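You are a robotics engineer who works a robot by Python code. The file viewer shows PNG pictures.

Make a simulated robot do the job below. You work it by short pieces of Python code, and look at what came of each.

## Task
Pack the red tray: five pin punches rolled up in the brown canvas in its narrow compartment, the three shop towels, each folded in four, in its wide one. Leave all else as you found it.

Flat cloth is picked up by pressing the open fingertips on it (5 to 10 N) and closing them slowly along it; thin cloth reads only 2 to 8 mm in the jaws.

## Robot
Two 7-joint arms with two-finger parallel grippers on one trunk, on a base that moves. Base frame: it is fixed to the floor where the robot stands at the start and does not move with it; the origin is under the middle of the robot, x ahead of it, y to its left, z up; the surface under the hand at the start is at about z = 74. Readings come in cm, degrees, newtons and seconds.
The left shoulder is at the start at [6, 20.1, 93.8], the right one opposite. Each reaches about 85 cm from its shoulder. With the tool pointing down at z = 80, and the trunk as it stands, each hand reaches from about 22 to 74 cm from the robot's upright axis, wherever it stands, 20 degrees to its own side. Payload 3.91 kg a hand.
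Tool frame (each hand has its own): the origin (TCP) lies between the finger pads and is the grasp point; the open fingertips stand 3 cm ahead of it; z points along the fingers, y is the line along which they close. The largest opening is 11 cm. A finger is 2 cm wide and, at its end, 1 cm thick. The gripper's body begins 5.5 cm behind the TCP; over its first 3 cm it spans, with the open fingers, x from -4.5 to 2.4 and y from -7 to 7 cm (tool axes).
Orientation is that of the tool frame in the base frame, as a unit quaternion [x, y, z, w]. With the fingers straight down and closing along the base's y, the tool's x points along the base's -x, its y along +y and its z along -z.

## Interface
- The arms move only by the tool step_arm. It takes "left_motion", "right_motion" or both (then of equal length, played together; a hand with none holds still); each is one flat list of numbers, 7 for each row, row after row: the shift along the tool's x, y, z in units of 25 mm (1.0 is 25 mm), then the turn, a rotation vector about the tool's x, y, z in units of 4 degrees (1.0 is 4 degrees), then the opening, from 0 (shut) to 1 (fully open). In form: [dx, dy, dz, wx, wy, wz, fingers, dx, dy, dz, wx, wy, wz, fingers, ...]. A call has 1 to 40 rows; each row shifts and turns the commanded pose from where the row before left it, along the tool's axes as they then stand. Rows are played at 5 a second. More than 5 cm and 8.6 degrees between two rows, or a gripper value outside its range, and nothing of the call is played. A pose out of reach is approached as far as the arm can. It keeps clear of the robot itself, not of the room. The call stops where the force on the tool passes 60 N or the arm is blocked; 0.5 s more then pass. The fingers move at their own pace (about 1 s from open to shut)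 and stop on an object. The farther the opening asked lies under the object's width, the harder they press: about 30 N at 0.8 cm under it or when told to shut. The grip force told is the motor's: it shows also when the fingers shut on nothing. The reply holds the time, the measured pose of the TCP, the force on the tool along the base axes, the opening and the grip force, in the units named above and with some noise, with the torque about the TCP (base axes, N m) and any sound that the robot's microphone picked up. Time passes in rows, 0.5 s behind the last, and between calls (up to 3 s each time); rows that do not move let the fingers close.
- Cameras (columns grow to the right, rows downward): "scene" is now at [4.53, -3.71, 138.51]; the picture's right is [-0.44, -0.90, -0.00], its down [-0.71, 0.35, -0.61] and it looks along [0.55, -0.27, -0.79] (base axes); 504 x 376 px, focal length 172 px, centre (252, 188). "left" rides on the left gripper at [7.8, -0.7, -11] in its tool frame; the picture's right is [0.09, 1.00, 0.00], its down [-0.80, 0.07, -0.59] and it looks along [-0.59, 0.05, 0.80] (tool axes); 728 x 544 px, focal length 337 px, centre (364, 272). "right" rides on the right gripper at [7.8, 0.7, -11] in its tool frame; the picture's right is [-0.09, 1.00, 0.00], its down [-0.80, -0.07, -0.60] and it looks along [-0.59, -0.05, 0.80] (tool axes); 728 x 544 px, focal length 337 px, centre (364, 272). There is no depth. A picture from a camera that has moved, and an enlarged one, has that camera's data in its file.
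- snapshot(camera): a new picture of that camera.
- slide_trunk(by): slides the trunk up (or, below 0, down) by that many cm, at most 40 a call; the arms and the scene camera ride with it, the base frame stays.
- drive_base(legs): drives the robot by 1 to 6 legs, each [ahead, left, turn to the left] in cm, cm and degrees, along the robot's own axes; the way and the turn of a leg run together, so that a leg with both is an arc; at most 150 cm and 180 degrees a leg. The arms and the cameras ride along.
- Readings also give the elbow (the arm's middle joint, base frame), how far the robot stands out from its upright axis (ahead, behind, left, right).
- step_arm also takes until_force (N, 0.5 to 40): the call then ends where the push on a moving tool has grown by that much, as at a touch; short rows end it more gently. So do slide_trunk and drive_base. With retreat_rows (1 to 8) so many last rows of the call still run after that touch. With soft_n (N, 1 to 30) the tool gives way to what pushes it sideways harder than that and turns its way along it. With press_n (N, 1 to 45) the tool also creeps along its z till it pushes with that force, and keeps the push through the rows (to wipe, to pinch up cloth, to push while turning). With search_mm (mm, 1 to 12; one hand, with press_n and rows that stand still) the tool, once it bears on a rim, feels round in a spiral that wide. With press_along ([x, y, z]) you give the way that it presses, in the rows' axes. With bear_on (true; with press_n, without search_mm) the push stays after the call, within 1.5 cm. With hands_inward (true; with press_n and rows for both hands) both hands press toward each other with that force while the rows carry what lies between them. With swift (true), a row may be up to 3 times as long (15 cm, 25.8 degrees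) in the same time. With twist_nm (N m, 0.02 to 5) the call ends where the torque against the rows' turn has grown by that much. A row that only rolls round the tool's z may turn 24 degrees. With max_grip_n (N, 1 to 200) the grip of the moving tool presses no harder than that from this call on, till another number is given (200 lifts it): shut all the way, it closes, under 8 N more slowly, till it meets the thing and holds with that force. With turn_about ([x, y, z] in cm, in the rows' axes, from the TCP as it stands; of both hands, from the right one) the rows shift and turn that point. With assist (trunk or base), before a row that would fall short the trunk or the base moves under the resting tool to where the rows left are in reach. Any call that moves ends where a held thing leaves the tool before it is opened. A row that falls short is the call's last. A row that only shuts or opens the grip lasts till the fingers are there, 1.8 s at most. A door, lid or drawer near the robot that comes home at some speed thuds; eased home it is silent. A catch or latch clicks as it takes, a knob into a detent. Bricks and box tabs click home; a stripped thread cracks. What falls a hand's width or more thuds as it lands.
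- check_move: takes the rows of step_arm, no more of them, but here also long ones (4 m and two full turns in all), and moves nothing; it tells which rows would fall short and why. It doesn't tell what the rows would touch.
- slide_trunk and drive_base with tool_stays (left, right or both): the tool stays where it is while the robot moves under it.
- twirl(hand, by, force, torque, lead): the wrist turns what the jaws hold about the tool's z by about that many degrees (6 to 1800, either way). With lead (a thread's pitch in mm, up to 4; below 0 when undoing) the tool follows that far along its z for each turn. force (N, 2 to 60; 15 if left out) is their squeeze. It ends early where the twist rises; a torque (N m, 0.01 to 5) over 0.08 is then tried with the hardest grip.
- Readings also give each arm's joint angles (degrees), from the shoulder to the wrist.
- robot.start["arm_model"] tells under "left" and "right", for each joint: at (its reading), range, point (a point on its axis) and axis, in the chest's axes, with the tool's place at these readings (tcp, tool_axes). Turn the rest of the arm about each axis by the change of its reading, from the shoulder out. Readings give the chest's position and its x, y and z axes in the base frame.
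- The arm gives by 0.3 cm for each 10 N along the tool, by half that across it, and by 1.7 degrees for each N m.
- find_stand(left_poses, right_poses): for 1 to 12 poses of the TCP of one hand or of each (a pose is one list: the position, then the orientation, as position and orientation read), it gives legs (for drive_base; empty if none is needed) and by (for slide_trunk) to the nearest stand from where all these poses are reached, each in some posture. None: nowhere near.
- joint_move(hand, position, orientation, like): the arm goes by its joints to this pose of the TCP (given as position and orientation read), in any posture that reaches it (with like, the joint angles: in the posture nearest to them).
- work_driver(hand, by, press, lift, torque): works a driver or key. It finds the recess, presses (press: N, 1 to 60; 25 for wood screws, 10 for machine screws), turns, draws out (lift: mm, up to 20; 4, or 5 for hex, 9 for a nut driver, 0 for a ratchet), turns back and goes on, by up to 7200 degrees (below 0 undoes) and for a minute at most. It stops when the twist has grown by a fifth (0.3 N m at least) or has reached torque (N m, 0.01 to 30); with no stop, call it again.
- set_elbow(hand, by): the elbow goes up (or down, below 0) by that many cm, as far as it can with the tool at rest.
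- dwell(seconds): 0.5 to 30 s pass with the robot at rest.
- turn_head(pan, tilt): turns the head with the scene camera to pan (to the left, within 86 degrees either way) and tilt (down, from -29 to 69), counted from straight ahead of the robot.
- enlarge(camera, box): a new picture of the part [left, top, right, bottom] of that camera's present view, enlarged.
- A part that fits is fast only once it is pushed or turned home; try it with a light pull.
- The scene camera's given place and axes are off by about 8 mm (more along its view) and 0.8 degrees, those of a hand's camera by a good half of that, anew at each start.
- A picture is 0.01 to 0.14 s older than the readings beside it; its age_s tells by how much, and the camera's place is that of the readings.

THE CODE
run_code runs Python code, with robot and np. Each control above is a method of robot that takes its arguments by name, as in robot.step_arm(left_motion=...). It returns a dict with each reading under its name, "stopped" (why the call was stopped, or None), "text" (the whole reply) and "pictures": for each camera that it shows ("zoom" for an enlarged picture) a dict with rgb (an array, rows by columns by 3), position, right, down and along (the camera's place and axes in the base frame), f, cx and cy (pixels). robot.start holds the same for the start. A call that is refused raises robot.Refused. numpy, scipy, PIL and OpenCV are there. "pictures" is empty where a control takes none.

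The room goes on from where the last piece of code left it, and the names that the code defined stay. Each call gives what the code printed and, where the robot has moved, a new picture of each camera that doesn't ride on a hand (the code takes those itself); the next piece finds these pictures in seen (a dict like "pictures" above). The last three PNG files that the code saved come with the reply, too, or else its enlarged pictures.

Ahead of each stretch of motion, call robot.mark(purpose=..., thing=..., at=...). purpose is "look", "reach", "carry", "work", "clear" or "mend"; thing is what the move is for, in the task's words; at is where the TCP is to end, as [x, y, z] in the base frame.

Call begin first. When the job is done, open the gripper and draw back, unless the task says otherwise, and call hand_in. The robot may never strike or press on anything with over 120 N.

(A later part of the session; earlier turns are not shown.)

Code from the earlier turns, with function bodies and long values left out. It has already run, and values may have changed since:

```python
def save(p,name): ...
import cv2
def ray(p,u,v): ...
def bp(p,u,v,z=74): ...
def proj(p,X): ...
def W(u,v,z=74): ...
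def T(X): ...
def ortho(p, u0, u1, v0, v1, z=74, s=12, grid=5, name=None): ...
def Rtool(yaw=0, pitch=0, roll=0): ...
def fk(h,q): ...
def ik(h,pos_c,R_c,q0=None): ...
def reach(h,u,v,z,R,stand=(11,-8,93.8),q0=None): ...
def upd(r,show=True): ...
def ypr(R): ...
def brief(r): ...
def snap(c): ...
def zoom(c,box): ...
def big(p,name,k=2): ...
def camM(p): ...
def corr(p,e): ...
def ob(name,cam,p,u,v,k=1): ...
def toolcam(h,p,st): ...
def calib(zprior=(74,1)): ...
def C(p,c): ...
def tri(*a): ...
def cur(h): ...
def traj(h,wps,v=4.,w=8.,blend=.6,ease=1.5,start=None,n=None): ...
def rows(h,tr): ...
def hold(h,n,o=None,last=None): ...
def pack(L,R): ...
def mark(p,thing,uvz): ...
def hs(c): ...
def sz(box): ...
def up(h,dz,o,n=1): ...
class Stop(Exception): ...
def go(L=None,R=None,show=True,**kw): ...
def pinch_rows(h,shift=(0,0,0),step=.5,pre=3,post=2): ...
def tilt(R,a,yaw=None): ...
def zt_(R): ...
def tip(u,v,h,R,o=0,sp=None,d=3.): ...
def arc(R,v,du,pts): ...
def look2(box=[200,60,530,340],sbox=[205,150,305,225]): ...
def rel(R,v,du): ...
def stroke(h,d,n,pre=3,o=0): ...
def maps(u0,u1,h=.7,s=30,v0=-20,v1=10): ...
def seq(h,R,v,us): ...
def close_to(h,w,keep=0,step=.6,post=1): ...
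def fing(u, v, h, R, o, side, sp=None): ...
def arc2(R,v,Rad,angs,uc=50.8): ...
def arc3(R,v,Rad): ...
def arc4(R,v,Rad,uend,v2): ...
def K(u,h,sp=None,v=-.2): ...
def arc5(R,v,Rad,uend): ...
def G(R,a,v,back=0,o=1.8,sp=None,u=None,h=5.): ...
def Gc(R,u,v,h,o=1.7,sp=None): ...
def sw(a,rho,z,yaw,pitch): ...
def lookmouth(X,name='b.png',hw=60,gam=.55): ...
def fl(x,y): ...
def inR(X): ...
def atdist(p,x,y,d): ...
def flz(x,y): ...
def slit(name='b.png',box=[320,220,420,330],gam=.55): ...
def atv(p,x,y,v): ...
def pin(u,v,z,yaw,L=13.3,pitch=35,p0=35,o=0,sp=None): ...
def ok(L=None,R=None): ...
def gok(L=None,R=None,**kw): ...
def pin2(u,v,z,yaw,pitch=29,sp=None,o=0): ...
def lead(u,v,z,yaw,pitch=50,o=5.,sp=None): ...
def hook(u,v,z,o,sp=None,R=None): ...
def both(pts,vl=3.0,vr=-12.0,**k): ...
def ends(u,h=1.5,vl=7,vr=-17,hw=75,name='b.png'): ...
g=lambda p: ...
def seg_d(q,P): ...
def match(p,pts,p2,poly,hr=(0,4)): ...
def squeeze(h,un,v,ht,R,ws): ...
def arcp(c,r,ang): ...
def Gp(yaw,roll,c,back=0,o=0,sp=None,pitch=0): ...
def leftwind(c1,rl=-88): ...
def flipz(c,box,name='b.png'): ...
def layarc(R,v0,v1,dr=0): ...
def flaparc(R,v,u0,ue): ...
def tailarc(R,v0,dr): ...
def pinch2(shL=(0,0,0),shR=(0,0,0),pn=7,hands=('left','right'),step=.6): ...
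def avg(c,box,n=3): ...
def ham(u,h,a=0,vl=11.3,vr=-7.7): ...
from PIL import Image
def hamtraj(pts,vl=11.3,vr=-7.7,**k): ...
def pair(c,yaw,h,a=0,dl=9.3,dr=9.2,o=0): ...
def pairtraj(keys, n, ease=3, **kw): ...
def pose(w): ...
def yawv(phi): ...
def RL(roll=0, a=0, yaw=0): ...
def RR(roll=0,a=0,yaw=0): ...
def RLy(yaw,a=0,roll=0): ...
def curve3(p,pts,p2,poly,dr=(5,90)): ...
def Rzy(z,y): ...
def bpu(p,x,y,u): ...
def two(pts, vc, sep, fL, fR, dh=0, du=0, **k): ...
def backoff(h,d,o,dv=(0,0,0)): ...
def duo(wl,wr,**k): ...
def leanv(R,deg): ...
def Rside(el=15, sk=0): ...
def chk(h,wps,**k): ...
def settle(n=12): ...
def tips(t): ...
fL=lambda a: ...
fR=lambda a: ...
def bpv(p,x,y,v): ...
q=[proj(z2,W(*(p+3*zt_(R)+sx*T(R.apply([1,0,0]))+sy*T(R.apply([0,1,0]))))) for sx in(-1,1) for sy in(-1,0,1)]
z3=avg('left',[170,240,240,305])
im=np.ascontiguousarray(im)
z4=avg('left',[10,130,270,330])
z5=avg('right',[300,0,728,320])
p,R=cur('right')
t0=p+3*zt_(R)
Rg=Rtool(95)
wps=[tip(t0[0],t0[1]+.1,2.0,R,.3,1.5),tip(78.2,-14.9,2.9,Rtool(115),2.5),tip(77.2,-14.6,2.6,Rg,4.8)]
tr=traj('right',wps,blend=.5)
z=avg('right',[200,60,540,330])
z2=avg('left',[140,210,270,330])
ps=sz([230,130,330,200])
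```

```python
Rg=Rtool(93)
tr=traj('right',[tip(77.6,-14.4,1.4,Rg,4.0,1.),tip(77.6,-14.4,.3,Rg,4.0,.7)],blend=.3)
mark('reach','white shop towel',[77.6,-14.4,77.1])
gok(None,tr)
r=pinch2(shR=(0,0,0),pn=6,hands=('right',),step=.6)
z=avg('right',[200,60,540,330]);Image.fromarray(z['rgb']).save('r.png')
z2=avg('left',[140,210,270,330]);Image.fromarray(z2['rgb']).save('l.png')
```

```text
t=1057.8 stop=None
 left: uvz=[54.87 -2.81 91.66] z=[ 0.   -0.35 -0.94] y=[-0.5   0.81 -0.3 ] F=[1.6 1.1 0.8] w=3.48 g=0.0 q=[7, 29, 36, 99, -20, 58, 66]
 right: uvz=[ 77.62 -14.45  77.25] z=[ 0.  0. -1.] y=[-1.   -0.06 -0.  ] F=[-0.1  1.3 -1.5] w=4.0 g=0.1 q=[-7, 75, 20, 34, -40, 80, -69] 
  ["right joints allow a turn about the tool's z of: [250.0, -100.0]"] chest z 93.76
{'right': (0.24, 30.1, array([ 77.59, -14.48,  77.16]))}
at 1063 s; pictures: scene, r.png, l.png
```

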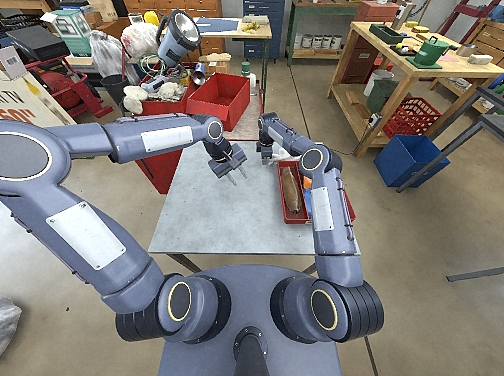

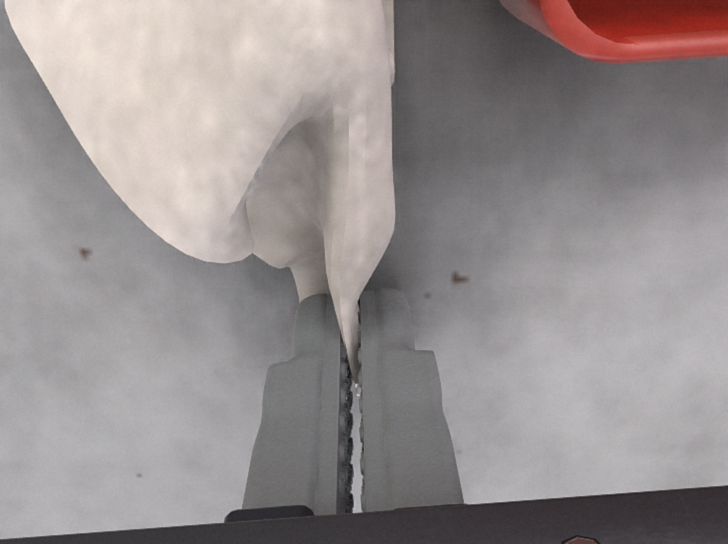

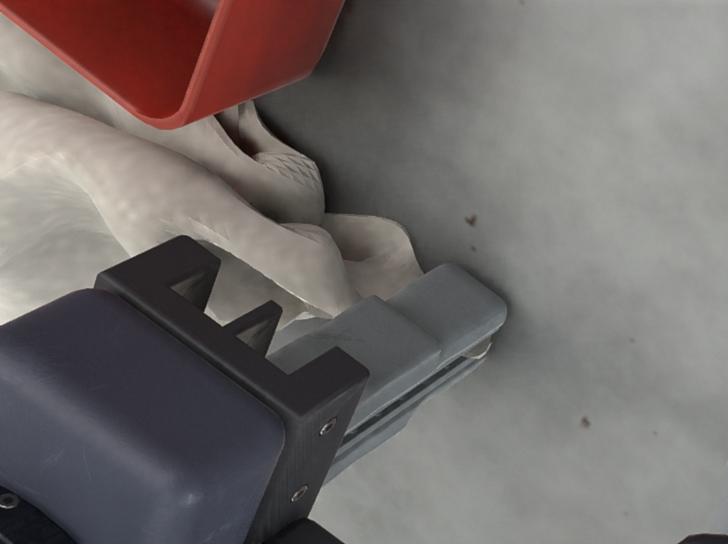

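```python
import linecache,re
ks=sorted([k for k in linecache.cache if re.match(r'code\d+$',k)],key=lambda k:int(k[4:]))
print(ks[-1],len(ks))
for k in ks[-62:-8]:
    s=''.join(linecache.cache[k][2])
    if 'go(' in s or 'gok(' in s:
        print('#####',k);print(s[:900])
```

```text
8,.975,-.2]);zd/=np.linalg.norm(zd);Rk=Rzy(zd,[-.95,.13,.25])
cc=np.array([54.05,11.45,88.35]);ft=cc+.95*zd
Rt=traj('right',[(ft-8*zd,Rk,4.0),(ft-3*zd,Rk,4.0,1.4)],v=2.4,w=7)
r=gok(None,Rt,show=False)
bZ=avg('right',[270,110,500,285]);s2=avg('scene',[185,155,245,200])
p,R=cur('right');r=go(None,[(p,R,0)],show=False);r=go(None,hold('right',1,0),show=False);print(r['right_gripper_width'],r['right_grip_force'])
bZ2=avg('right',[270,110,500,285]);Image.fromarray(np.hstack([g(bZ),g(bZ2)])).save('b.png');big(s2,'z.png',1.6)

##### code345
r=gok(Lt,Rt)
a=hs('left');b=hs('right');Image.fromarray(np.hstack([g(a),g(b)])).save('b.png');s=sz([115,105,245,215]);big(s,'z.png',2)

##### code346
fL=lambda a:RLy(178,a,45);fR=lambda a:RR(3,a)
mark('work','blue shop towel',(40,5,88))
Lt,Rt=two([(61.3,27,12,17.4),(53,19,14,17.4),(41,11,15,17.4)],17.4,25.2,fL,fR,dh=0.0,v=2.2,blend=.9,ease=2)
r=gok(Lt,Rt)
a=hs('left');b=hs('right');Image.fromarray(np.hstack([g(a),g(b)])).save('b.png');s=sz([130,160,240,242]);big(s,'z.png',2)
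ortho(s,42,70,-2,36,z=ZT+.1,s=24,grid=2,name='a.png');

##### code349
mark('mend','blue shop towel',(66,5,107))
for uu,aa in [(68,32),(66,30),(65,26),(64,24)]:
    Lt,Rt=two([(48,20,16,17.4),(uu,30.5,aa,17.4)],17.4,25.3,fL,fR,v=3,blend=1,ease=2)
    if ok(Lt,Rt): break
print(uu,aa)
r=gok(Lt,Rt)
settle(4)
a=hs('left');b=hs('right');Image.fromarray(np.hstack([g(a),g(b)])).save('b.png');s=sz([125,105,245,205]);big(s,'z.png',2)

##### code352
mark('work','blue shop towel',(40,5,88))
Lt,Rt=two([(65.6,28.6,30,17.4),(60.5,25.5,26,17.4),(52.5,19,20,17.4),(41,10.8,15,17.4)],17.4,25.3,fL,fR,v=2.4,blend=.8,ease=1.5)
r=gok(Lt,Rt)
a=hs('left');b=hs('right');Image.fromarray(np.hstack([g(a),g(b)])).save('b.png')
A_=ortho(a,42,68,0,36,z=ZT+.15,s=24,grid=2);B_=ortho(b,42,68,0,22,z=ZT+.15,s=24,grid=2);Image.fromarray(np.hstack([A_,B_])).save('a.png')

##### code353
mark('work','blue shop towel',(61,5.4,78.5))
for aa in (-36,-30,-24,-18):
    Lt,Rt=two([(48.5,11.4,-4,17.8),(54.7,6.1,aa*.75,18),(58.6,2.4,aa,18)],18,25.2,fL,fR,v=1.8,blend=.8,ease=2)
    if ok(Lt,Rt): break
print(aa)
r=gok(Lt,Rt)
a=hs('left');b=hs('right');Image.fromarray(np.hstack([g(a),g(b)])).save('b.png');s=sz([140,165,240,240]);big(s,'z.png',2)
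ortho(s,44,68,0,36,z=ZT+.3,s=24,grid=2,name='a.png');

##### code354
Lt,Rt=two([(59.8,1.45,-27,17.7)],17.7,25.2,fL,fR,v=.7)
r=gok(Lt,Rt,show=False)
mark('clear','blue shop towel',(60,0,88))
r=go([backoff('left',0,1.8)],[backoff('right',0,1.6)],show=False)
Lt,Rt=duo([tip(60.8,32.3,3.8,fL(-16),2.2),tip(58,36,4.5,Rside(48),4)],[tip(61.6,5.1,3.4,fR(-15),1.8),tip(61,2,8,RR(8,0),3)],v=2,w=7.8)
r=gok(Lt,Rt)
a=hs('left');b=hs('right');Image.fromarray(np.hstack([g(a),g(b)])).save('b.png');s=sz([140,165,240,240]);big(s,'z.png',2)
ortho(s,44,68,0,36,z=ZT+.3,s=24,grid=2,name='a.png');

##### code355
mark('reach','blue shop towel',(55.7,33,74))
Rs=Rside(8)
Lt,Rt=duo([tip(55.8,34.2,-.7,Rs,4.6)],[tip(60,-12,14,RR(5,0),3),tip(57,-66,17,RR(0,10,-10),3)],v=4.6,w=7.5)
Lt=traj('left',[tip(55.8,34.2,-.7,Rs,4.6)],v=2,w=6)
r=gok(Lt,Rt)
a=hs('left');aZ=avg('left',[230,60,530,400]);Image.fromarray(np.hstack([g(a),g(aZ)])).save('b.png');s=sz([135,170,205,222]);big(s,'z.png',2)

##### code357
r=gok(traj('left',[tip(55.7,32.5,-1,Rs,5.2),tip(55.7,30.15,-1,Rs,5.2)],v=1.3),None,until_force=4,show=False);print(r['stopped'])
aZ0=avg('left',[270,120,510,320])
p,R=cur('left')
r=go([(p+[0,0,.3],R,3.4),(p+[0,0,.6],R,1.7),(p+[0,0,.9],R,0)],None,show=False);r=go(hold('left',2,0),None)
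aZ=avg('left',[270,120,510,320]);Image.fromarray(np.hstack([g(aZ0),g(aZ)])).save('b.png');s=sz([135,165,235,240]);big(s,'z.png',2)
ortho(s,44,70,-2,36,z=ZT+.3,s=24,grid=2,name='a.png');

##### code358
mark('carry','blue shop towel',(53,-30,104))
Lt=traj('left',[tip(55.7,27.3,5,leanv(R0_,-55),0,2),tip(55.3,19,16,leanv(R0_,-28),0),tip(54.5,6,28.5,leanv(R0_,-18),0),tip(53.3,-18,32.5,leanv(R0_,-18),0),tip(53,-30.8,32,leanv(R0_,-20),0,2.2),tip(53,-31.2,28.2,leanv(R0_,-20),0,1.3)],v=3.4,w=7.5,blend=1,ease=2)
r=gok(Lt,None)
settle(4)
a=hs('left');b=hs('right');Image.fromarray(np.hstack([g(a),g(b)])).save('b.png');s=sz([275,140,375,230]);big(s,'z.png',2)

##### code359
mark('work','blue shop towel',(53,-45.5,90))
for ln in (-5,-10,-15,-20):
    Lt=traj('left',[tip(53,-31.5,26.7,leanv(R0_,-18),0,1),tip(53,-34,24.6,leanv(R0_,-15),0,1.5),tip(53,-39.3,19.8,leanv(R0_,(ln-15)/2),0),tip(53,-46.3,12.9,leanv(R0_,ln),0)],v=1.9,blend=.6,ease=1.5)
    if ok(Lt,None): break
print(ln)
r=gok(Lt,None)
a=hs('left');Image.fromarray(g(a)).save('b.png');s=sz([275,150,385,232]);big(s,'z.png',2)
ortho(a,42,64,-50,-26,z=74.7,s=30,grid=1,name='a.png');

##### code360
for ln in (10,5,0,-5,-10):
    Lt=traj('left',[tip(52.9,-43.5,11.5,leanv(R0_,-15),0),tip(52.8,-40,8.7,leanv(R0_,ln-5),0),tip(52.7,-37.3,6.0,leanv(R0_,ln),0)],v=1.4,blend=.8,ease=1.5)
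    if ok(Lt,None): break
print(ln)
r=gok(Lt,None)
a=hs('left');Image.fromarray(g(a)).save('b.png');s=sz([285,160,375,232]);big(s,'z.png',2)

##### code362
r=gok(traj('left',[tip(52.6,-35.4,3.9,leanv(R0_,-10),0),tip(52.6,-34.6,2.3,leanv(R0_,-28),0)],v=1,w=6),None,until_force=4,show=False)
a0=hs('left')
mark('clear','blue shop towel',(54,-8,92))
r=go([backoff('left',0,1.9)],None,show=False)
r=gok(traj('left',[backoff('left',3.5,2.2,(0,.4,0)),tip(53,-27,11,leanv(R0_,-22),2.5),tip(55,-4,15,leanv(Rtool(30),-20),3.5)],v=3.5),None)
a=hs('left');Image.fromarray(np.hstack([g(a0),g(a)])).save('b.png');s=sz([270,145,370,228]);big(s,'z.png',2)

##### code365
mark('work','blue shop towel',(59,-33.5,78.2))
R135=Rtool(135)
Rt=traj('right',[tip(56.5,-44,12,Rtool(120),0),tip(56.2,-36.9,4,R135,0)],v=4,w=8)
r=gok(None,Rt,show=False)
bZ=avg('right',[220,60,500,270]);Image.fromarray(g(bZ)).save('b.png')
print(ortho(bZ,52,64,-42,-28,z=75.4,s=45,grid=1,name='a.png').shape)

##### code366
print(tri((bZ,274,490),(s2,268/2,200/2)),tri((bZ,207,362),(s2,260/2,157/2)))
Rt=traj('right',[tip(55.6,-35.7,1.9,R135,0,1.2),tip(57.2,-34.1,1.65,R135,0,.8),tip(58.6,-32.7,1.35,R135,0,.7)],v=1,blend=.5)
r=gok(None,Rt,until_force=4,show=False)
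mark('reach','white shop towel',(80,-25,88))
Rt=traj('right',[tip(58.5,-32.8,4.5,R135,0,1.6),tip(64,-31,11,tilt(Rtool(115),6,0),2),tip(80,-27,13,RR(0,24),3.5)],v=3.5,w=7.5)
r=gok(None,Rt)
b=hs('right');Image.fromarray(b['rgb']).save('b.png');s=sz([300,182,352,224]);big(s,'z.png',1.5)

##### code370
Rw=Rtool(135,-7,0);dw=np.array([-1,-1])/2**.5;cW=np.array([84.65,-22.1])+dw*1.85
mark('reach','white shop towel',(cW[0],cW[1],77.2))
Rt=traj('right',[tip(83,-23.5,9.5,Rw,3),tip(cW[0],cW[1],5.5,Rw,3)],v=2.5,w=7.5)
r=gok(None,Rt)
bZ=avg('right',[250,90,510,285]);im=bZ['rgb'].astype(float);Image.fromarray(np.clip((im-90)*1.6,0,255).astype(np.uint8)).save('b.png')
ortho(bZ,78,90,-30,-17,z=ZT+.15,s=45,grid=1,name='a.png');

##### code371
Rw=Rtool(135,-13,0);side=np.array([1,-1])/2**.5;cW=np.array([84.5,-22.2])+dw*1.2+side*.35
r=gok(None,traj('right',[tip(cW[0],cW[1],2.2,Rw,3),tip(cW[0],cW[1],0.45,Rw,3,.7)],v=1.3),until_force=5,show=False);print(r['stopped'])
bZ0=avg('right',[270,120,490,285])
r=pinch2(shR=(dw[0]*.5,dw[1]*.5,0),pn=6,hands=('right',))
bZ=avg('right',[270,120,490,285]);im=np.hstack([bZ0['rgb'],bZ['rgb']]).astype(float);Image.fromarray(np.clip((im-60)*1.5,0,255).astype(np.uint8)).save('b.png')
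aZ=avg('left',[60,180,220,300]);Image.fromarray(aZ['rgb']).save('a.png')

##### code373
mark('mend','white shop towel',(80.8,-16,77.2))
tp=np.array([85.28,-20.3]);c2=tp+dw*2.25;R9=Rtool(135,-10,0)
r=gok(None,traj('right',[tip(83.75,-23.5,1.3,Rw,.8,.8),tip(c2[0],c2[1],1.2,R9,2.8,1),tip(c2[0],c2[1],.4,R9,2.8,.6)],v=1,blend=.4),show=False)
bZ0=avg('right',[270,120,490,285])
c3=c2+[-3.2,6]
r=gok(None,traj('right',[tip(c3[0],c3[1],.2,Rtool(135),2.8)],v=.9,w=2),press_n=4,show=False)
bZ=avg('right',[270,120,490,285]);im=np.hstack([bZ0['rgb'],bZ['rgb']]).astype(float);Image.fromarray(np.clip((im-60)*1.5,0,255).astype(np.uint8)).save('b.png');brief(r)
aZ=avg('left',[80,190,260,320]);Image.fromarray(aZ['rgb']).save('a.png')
at 1063 s; pictures: none, as the robot has not moved
```

```python
def RRy(yaw,a=0,roll=0): return tilt(leanv(Rtool(yaw),roll),a,0)
wr=[tip(77.3,-13.6,5,RRy(85,3),0,2),tip(75,-10.5,15,RRy(50,12),0),tip(69,-6,28,RRy(-5,22),0),tip(59,-3,38.5,RRy(-70,24),0)]
wl=[tip(54,10,16,RL(25,0,70),4),tip(56,23,17,RL(65,0,0),4.2)]
Lt,Rt=duo(wl,wr,v=3.2,w=7.8,blend=1.2,ease=2.5)
print(len(Lt),ok(Lt,Rt))
print(np.linalg.norm(tips(Lt)-tips(Rt),axis=1).round(0))
```

```text
26 True
[29. 29. 28. 28. 27. 27. 27. 27. 27. 27. 27. 27. 27. 27. 27. 27. 28. 28.
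 29. 29. 30. 31. 32. 33. 34. 34.]
at 1063 s; pictures: scene
```

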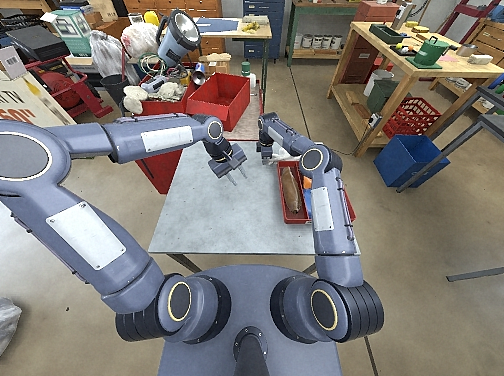

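```python
mark('carry','white shop towel',Rt[-1][0])
r=gok(Lt,Rt)
settle(4)
a=hs('left');b=hs('right');Image.fromarray(np.hstack([g(a),g(b)])).save('b.png');s=sz([170,85,300,215]);big(s,'z.png',2)
```

```text
t=1069.0 stop=None
 left: uvz=[55.93 25.59 92.34] z=[ 0.   -0.91 -0.43] y=[ 1.    0.01 -0.  ] F=[1.5 0.4 0.4] w=4.08 g=0.1 q=[60, 38, 41, 77, 17, 90, -114]
 right: uvz=[ 57.73  -3.07 115.09] z=[ 0.41  0.01 -0.91] y=[0.86 0.34 0.39] F=[-0.1  1.  -1.5] w=0.24 g=30.1 q=[-51, 32, -5, 57, -28, 88, 113] 
  ["left joints allow a turn about the tool's z of: [110.0, -310.0]", "right joints allow a turn about the tool's z of: [60.0, -300.0]"] chest z 93.78
at 1071 s; pictures: scene, b.png, z.png
```

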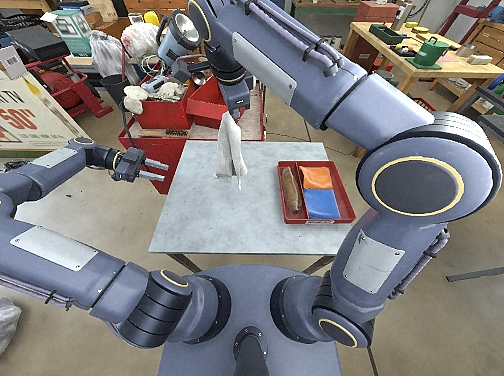

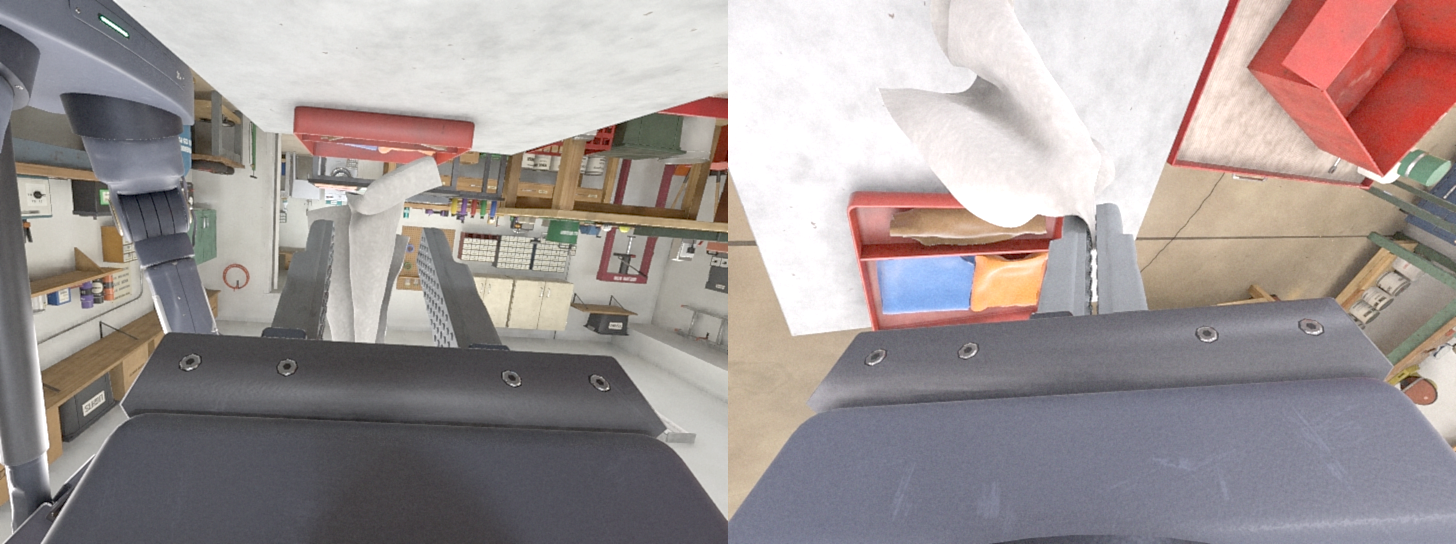

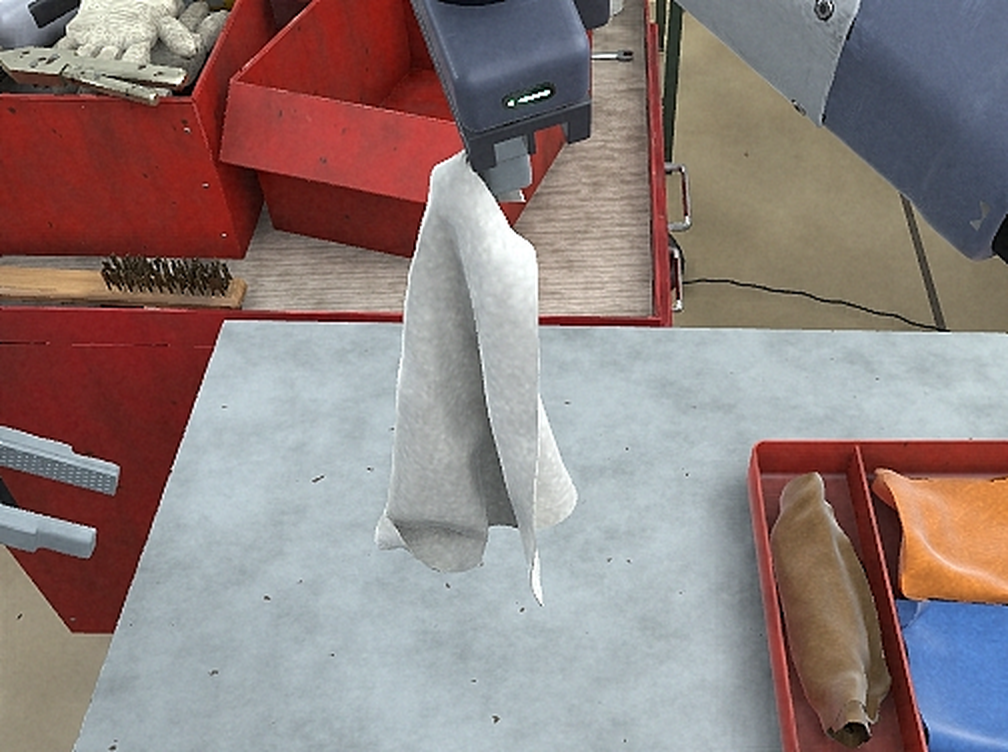

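```python
settle(4)
aZ=avg('left',[270,130,470,345]);bZ=avg('right',[120,0,440,260]);s2=avg('scene',[205,140,255,192])
Image.fromarray(g(aZ)).save('a.png');Image.fromarray(bZ['rgb']).save('b.png');big(s2,'z.png',2)
print(aZ['rgb'].shape,bZ['rgb'].shape,s2['rgb'].shape)
```

```text
(544, 728, 3) (544, 728, 3) (376, 504, 3)
at 1072 s; pictures: a.png, b.png, z.png
```

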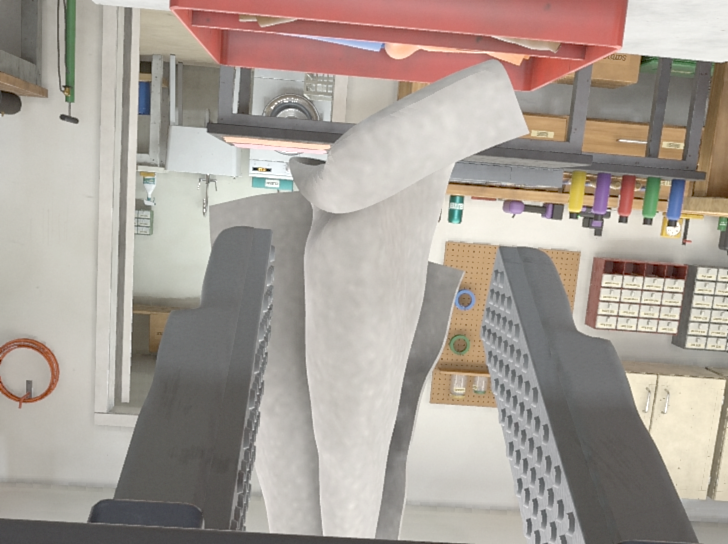

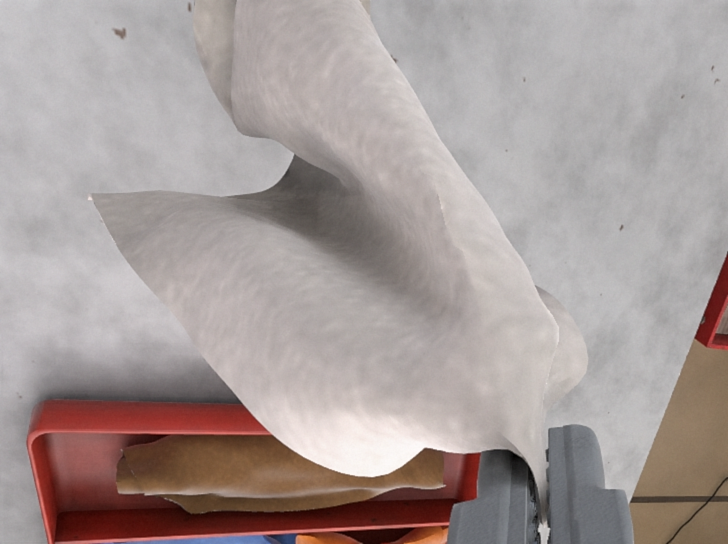

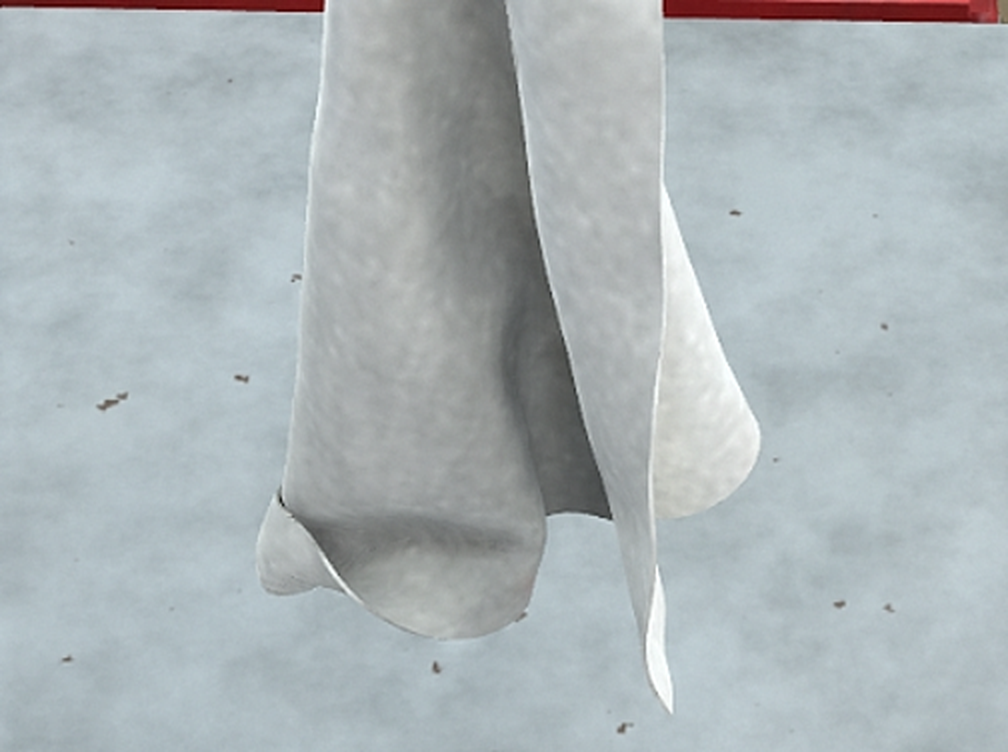

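```python
print('B2',tri((aZ,211,205),(bZ,90,195),(s2,672/2,712/2)))
e2=curve3(bZ,[(110,240),(160,298),(240,400),(330,468)],s2,np.array([(672,712),(655,570),(650,480),(662,300),(665,0),(660,-300)])/2)
e3=curve3(bZ,[(140,193),(200,196),(250,194),(280,178)],aZ,[(211,205),(250,197),(305,193),(330,190)])
print('D',[bpv(aZ,528,132,v).round(1) for v in (6,3,0,-3)])
print('C2',[bpv(aZ,465,270,v).round(1) for v in (0,-3,-6,-9)])
print('curl',tri((aZ,330,212),(s2,282/2,495/2)))
```

```text
B2 (array([49.72, -4.34, 90.69]), np.float64(0.09))
(110, 240) [50.39 -4.07 96.94] 0.1
(160, 298) [ 51.66  -4.33 100.97] 0.1
(240, 400) [ 53.23  -4.61 106.8 ] 0.2
(330, 468) [ 54.83  -4.65 110.  ] 0.0
(140, 193) [51.36 -4.12 90.27] 0.2
(200, 196) [53.53 -3.96 89.89] 0.2
(250, 194) [55.48 -3.63 89.54] 0.2
(280, 178) [56.64 -2.78 89.65] 21.0
D [array([62.8,  6. , 86.7]), array([63.5,  3. , 86.5]), array([64.3,  0. , 86.2]), array([65., -3., 86.])]
C2 [array([62.1,  0. , 92.6]), array([62.6, -3. , 92.9]), array([63.2, -6. , 93.1]), array([63.8, -9. , 93.3])]
curl (array([55.76,  5.64, 90.57]), np.float64(0.37))
at 1072 s; pictures: none, as the robot has not moved
```

```python
zd=np.array([.62,-.77,-.2]);zd/=np.linalg.norm(zd);Rk=Rzy(zd,[.77,.62,0])
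for yw,uu,aa in [(-127,63,24),(-124,63,24),(-120,63,24),(-124,61,24)]:
    Lt,Rt=duo([tip(50.2,14.5,19,Rk,4.2)],[tip(uu,-1,38.5,RRy(yw,aa),0)],v=2,w=5,ease=3)
    o=ok(Lt,Rt);print(yw,uu,o)
    if o: break
print(chk('left',[tip(50.2,14.5,19,Rk,4.2),tip(58,4.5,16.5,Rk,4.2)]))
```

```text
-127 63 True
ok
at 1072 s; pictures: scene
```

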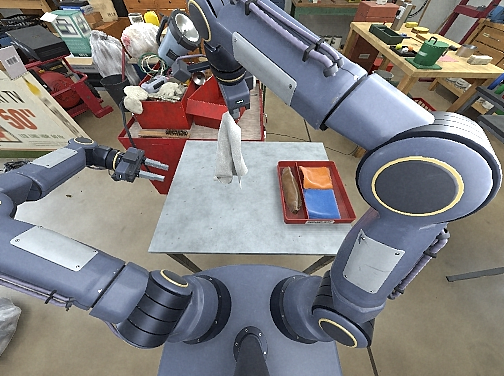

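```python
mark('reach','white shop towel',(55,7.5,91))
r=gok(Lt,Rt)
settle(8)
a=hs('left');b=hs('right');Image.fromarray(np.hstack([g(a),g(b)])).save('b.png');s=sz([175,110,275,215]);big(s,'z.png',2)
```

```text
t=1074.9 stop=None
 left: uvz=[48.36 16.77 93.57] z=[ 0.61 -0.76 -0.2 ] y=[0.78 0.62 0.  ] F=[1.7 0.8 1.2] w=4.08 g=0.1 q=[89, 12, 51, 130, 67, 62, -144]
 right: uvz=[ 61.78  -1.06 115.2 ] z=[ 0.4   0.   -0.92] y=[ 0.73 -0.6   0.32] F=[-0.4  1.1 -1.6] w=0.24 g=29.7 q=[-52, 42, -15, 43, -21, 91, 164] 
  ["left joints allow a turn about the tool's z of: [150.0, -310.0]", "right joints allow a turn about the tool's z of: [10.0, -350.0]"] chest z 93.78
at 1077 s; pictures: scene, b.png, z.png
```

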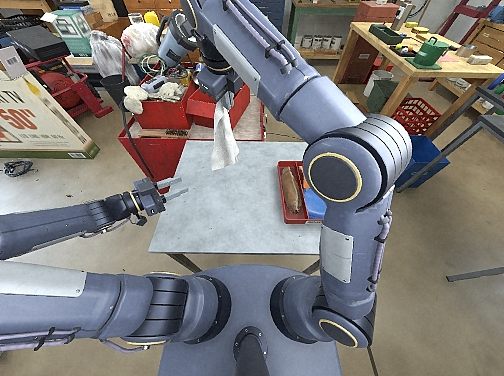

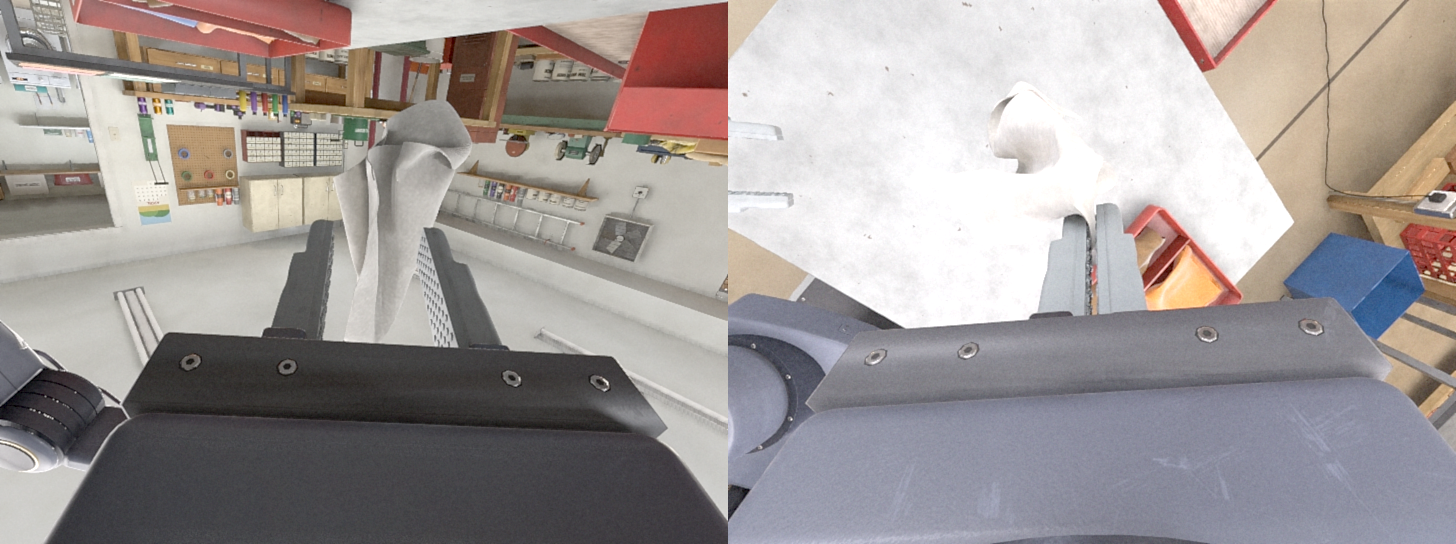

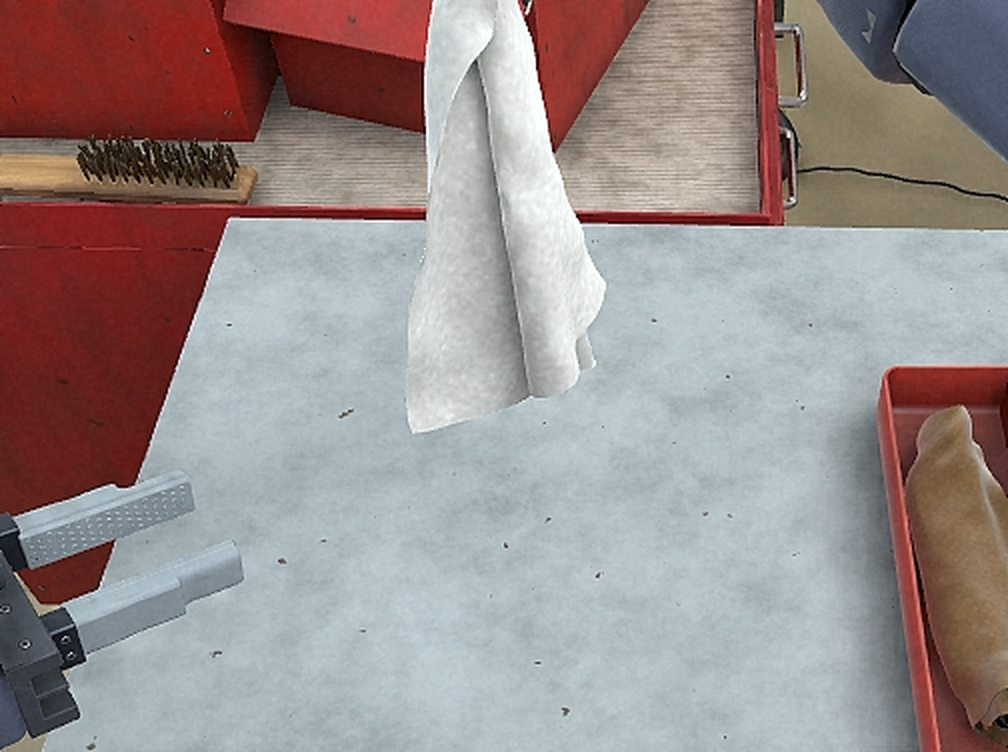

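```python
settle(6)
aZ=avg('left',[300,85,500,250]);s2=avg('scene',[202,140,248,176]);aZ2=avg('left',[300,85,500,250]);bZ=avg('right',[170,60,410,240])
Image.fromarray(np.hstack([g(aZ),g(aZ2)])).save('a.png');big(s2,'z.png',2);Image.fromarray(bZ['rgb']).save('b.png')
```

```text
at 1077 s; pictures: a.png, z.png, b.png
```

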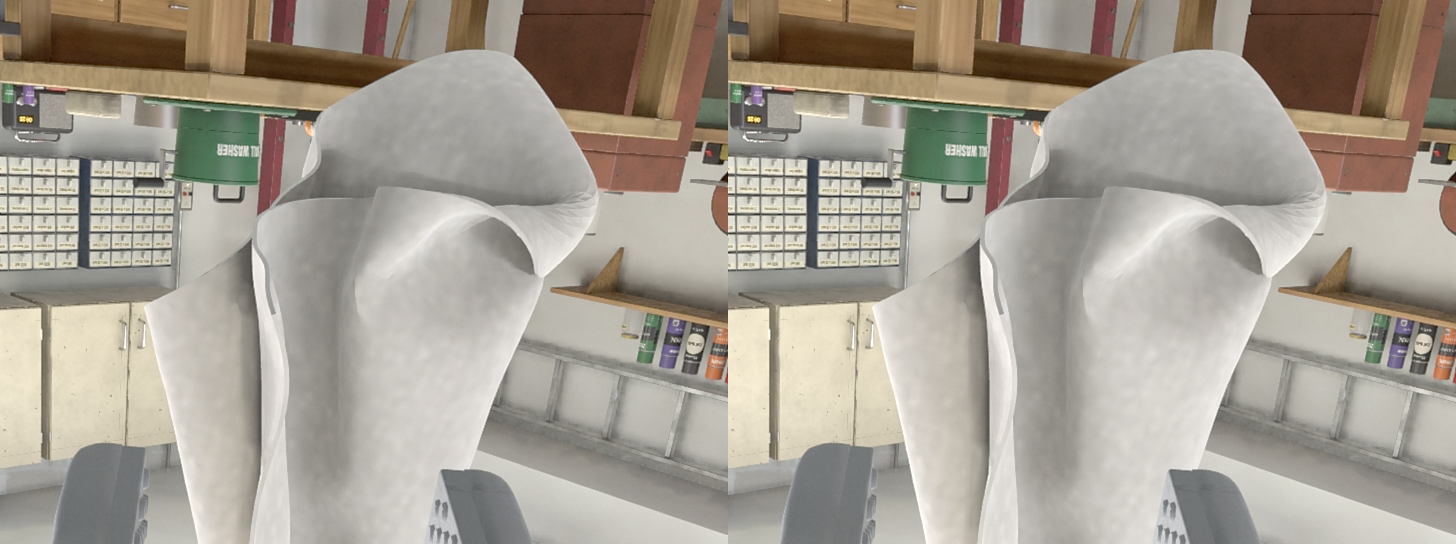

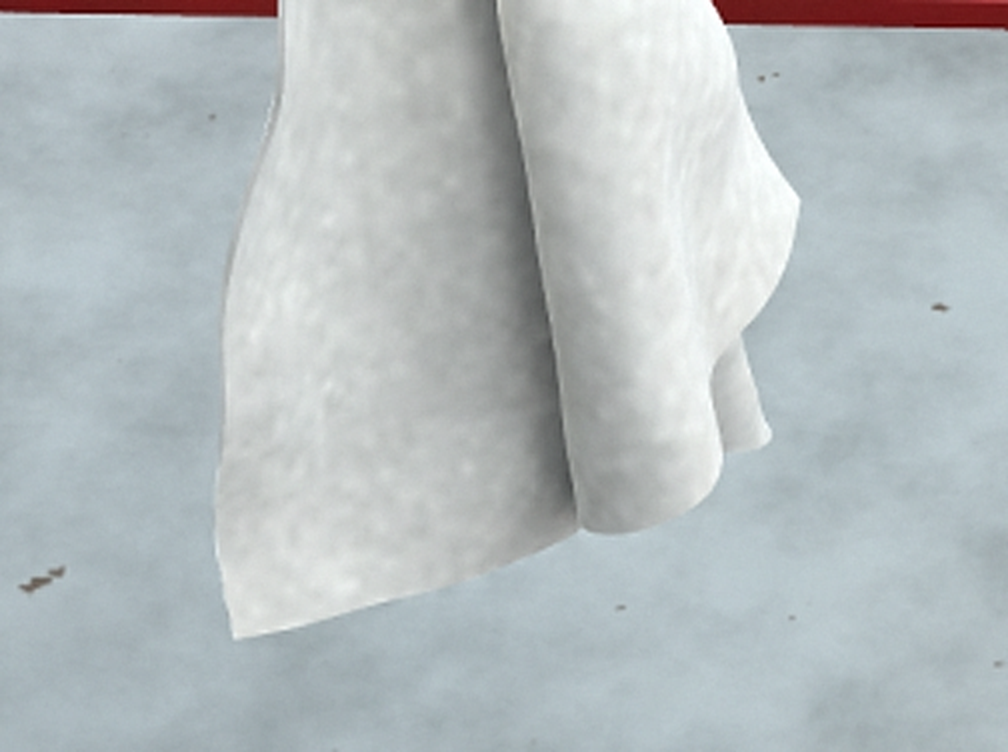

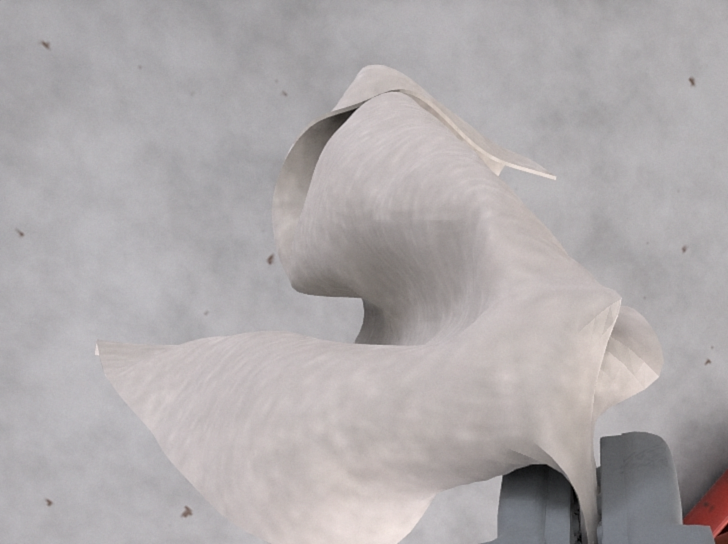

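```python
print('B2',tri((aZ,272,314),(s2,234/2,638/2)),tri((aZ,272,314),(bZ,97,342)),tri((aZ,272,314),(s2,234/2,638/2),(bZ,97,342)))
low=np.array([(234,638),(300,625),(400,597),(480,575),(540,548),(580,528)])/2
e3=curve3(aZ,[(270,290),(264,262),(256,245),(258,220)],s2,low)
e3b=curve3(bZ,[(130,344),(180,343),(240,333),(300,335)],s2,low)
upe=np.array([(234,638),(216,540),(217,480),(226,400),(225,300),(245,210),(280,100),(280,0)])/2
e2=curve3(aZ,[(281,340),(287,390),(283,420),(268,460),(254,510)],s2,upe)
print('tangle?',tri((aZ,537,275),(bZ,400,90)))
```

```text
B2 (array([56.87,  6.52, 91.9 ]), np.float64(0.05)) (array([57.11,  6.3 , 91.98]), np.float64(0.01)) (array([56.99,  6.42, 91.88]), np.float64(0.15))
(270, 290) [57.35  5.91 91.51] 0.1
(264, 262) [58.23  4.62 91.09] 0.2
(256, 245) [58.92  3.48 90.85] 0.1
(258, 220) [59.98  2.26 90.39] 0.0
(130, 344) [57.62  5.61 91.33] 0.2
(180, 343) [58.62  4.56 90.73] 0.1
(240, 333) [60.1   3.38 89.69] 0.3
(300, 335) [61.4   1.9  89.25] 0.2
(281, 340) [57.22  6.57 92.53] 0.5
(287, 390) [57.57  6.57 93.74] 0.3
(283, 420) [57.67  6.42 94.52] 0.1
(268, 460) [57.53  6.17 95.57] 0.2
(254, 510) [57.55  5.79 97.01] 0.4
tangle? (array([69.25,  4.65, 91.66]), np.float64(0.1))
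at 1077 s; pictures: none, as the robot has not moved
```

```python
zd=np.array([.58,-.75,-.3]);zd/=np.linalg.norm(zd);Rk=Rzy(zd,[.73,.66,-.17])
cc=np.array([57.85,5.65,92.45]);ft=cc+.95*zd
Lt=traj('left',[(ft-8*zd,Rk,4.0),(ft-3*zd,Rk,4.0,1.4)],v=2.4,w=7)
mark('reach','white shop towel',ft-3*zd)
r=gok(Lt,None)
aZ=avg('left',[270,110,500,285]);s2=avg('scene',[195,135,255,180]);bZ=avg('right',[130,100,330,250])
Image.fromarray(np.hstack([g(aZ),bZ['rgb']])).save('b.png');big(s2,'z.png',1.6)
```

```text
t=1078.6 stop=None
 left: uvz=[56.65  7.26 93.09] z=[ 0.58 -0.76 -0.3 ] y=[ 0.74  0.64 -0.18] F=[1.4 1.4 0.4] w=4.08 g=0.1 q=[64, 25, 57, 125, 74, 29, -129]
 right: uvz=[ 61.77  -1.05 115.22] z=[ 0.4   0.   -0.91] y=[ 0.73 -0.6   0.32] F=[-0.3  1.1 -1.6] w=0.24 g=30.4 q=[-53, 42, -15, 43, -21, 90, 164] 
  ["left joints allow a turn about the tool's z of: [170.0, -300.0]"] chest z 93.79
at 1079 s; pictures: scene, b.png, z.png
```

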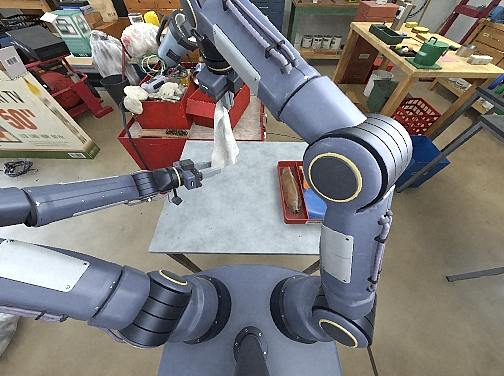

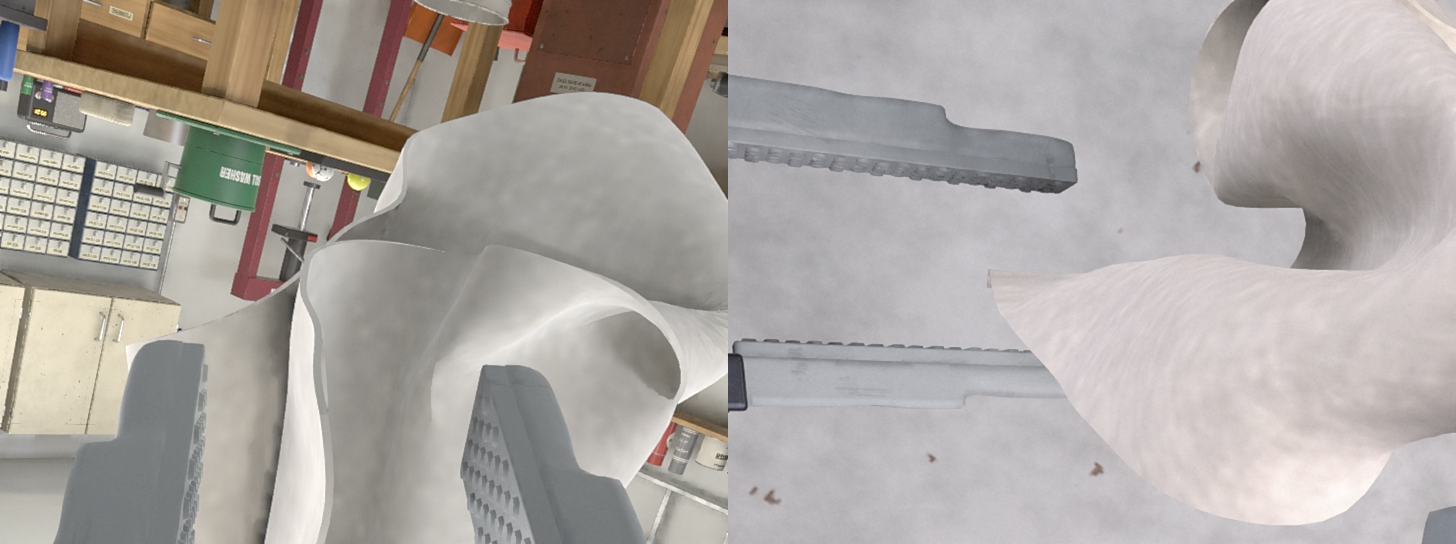

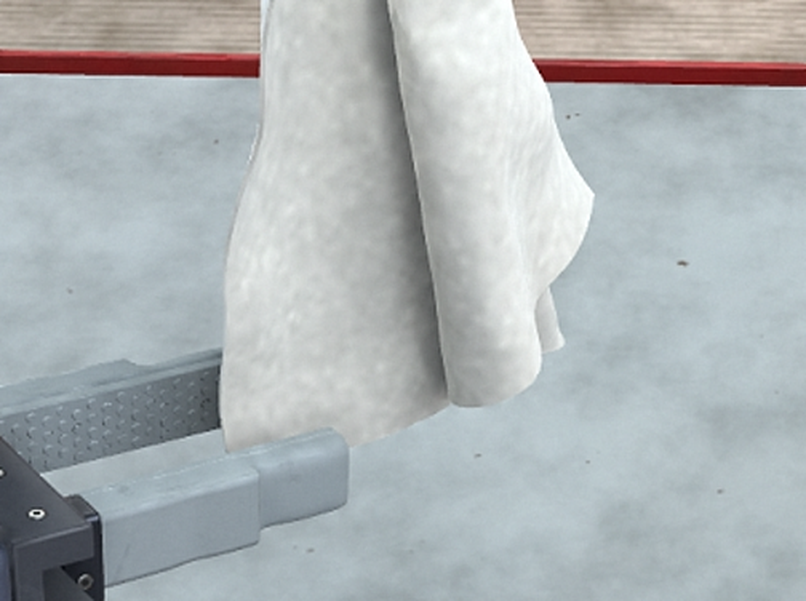

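```python
p,R=cur('left');r=go([(p,R,0)],None,show=False);r=go(hold('left',1,0),None,show=False);print(r['left_gripper_width'],r['left_grip_force'])
aZ=avg('left',[270,110,500,285]);bZ=avg('right',[130,100,330,250]);Image.fromarray(np.hstack([g(aZ),bZ['rgb']])).save('b.png')
fL=lambda a:RL(3,a);fR=lambda a:RRy(-90,a,0)
wl=[tip(59,13,19,RL(58,3,28),0),tip(61,23,23.5,RL(32,12,12),0),tip(63,29.9,31,fL(22),0)]
wr=[tip(63,1,36.5,RRy(-115,24),0),tip(63,3.2,33,RRy(-102,24),0),tip(63,4.9,30,fR(24),0)]
Lt,Rt=duo(wl,wr,v=2.5,w=7.5,blend=1,ease=2)
print(np.linalg.norm(tips(Lt)-tips(Rt),axis=1).round(1),ok(Lt,Rt))
```

```text
0.2 29.8
[21.6 21.5 21.4 21.5 21.4 21.3 21.4 21.6 22.  22.4 22.9 23.8 24.7 25. ] True
at 1080 s; pictures: scene, b.png
```

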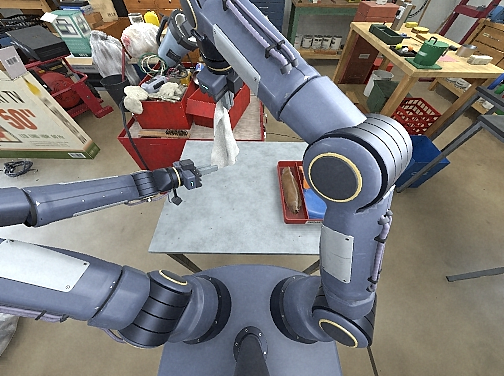

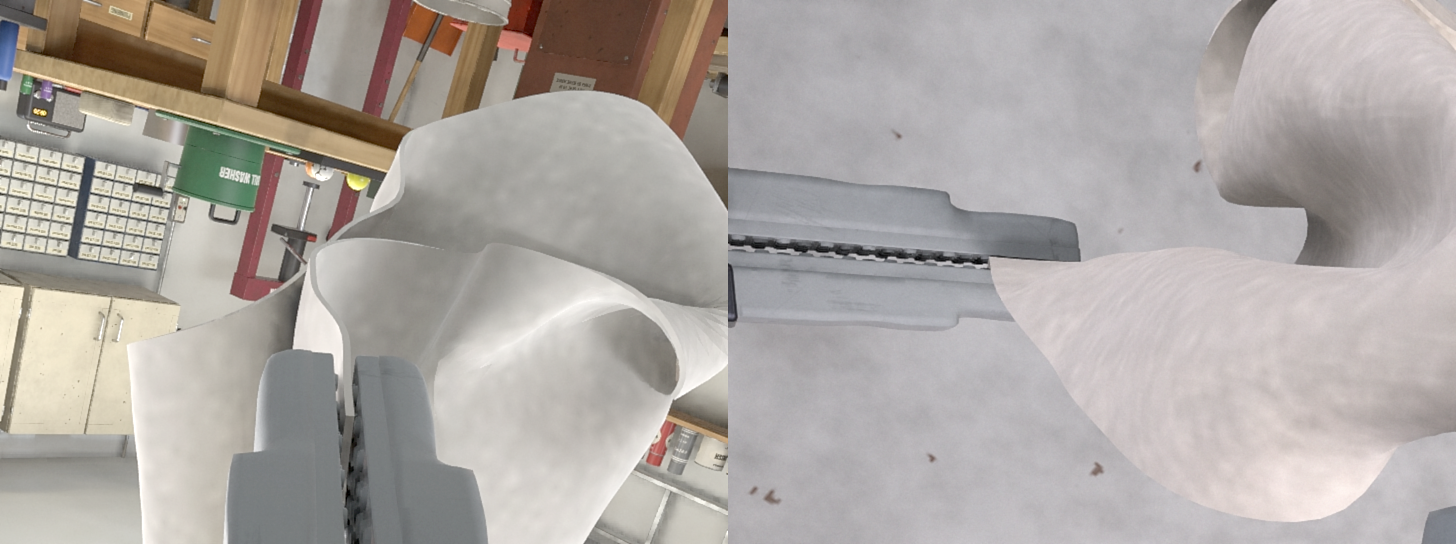

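```python
for uu,aa in [(68,32),(67,32),(66,30),(65,28),(63,24)]:
    wl=[tip(60,13,19.5,RL(58,5,28),0),tip(63.5,23,24,RL(32,aa*.6,12),0),tip(uu,29.9,31.2,fL(aa),0)]
    wr=[tip(64,1,36.5,RRy(-115,26),0),tip(65.5,3.2,33,RRy(-102,aa-3),0),tip(uu,4.9,30.2,fR(aa),0)]
    Lt,Rt=duo(wl,wr,v=2.4,w=7.5,blend=1,ease=2.5)
    if ok(Lt,Rt): break
print(uu,aa,np.linalg.norm(tips(Lt)-tips(Rt),axis=1).round(1))
mark('work','white shop towel',Lt[-1][0])
r=gok(Lt,Rt)
settle(4)
a=hs('left');b=hs('right');Image.fromarray(np.hstack([g(a),g(b)])).save('b.png');s=sz([125,100,245,205]);big(s,'z.png',2)
```

```text
68 32 [21.6 21.4 21.2 21.1 21.  20.9 20.9 21.2 21.5 22.  22.4 23.1 24.1 24.8
 25. ]
t=1083.6 stop=None
 left: uvz=[ 66.43  30.06 107.71] z=[ 0.53 -0.06 -0.85] y=[0.85 0.   0.53] F=[1.9 1.1 0.9] w=0.2 g=30.0 q=[33, 16, 32, 70, -22, 63, -97]
 right: uvz=[ 66.46   4.88 106.66] z=[ 0.53 -0.01 -0.85] y=[0.85 0.   0.53] F=[-0.2  1.1 -1.7] w=0.24 g=29.9 q=[-52, 49, -11, 50, -29, 72, 136] 
  ["left joints allow a turn about the tool's z of: [80.0, -280.0]", "right joints allow a turn about the tool's z of: [40.0, -320.0]"] chest z 93.79
at 1085 s; pictures: scene, b.png, z.png
```

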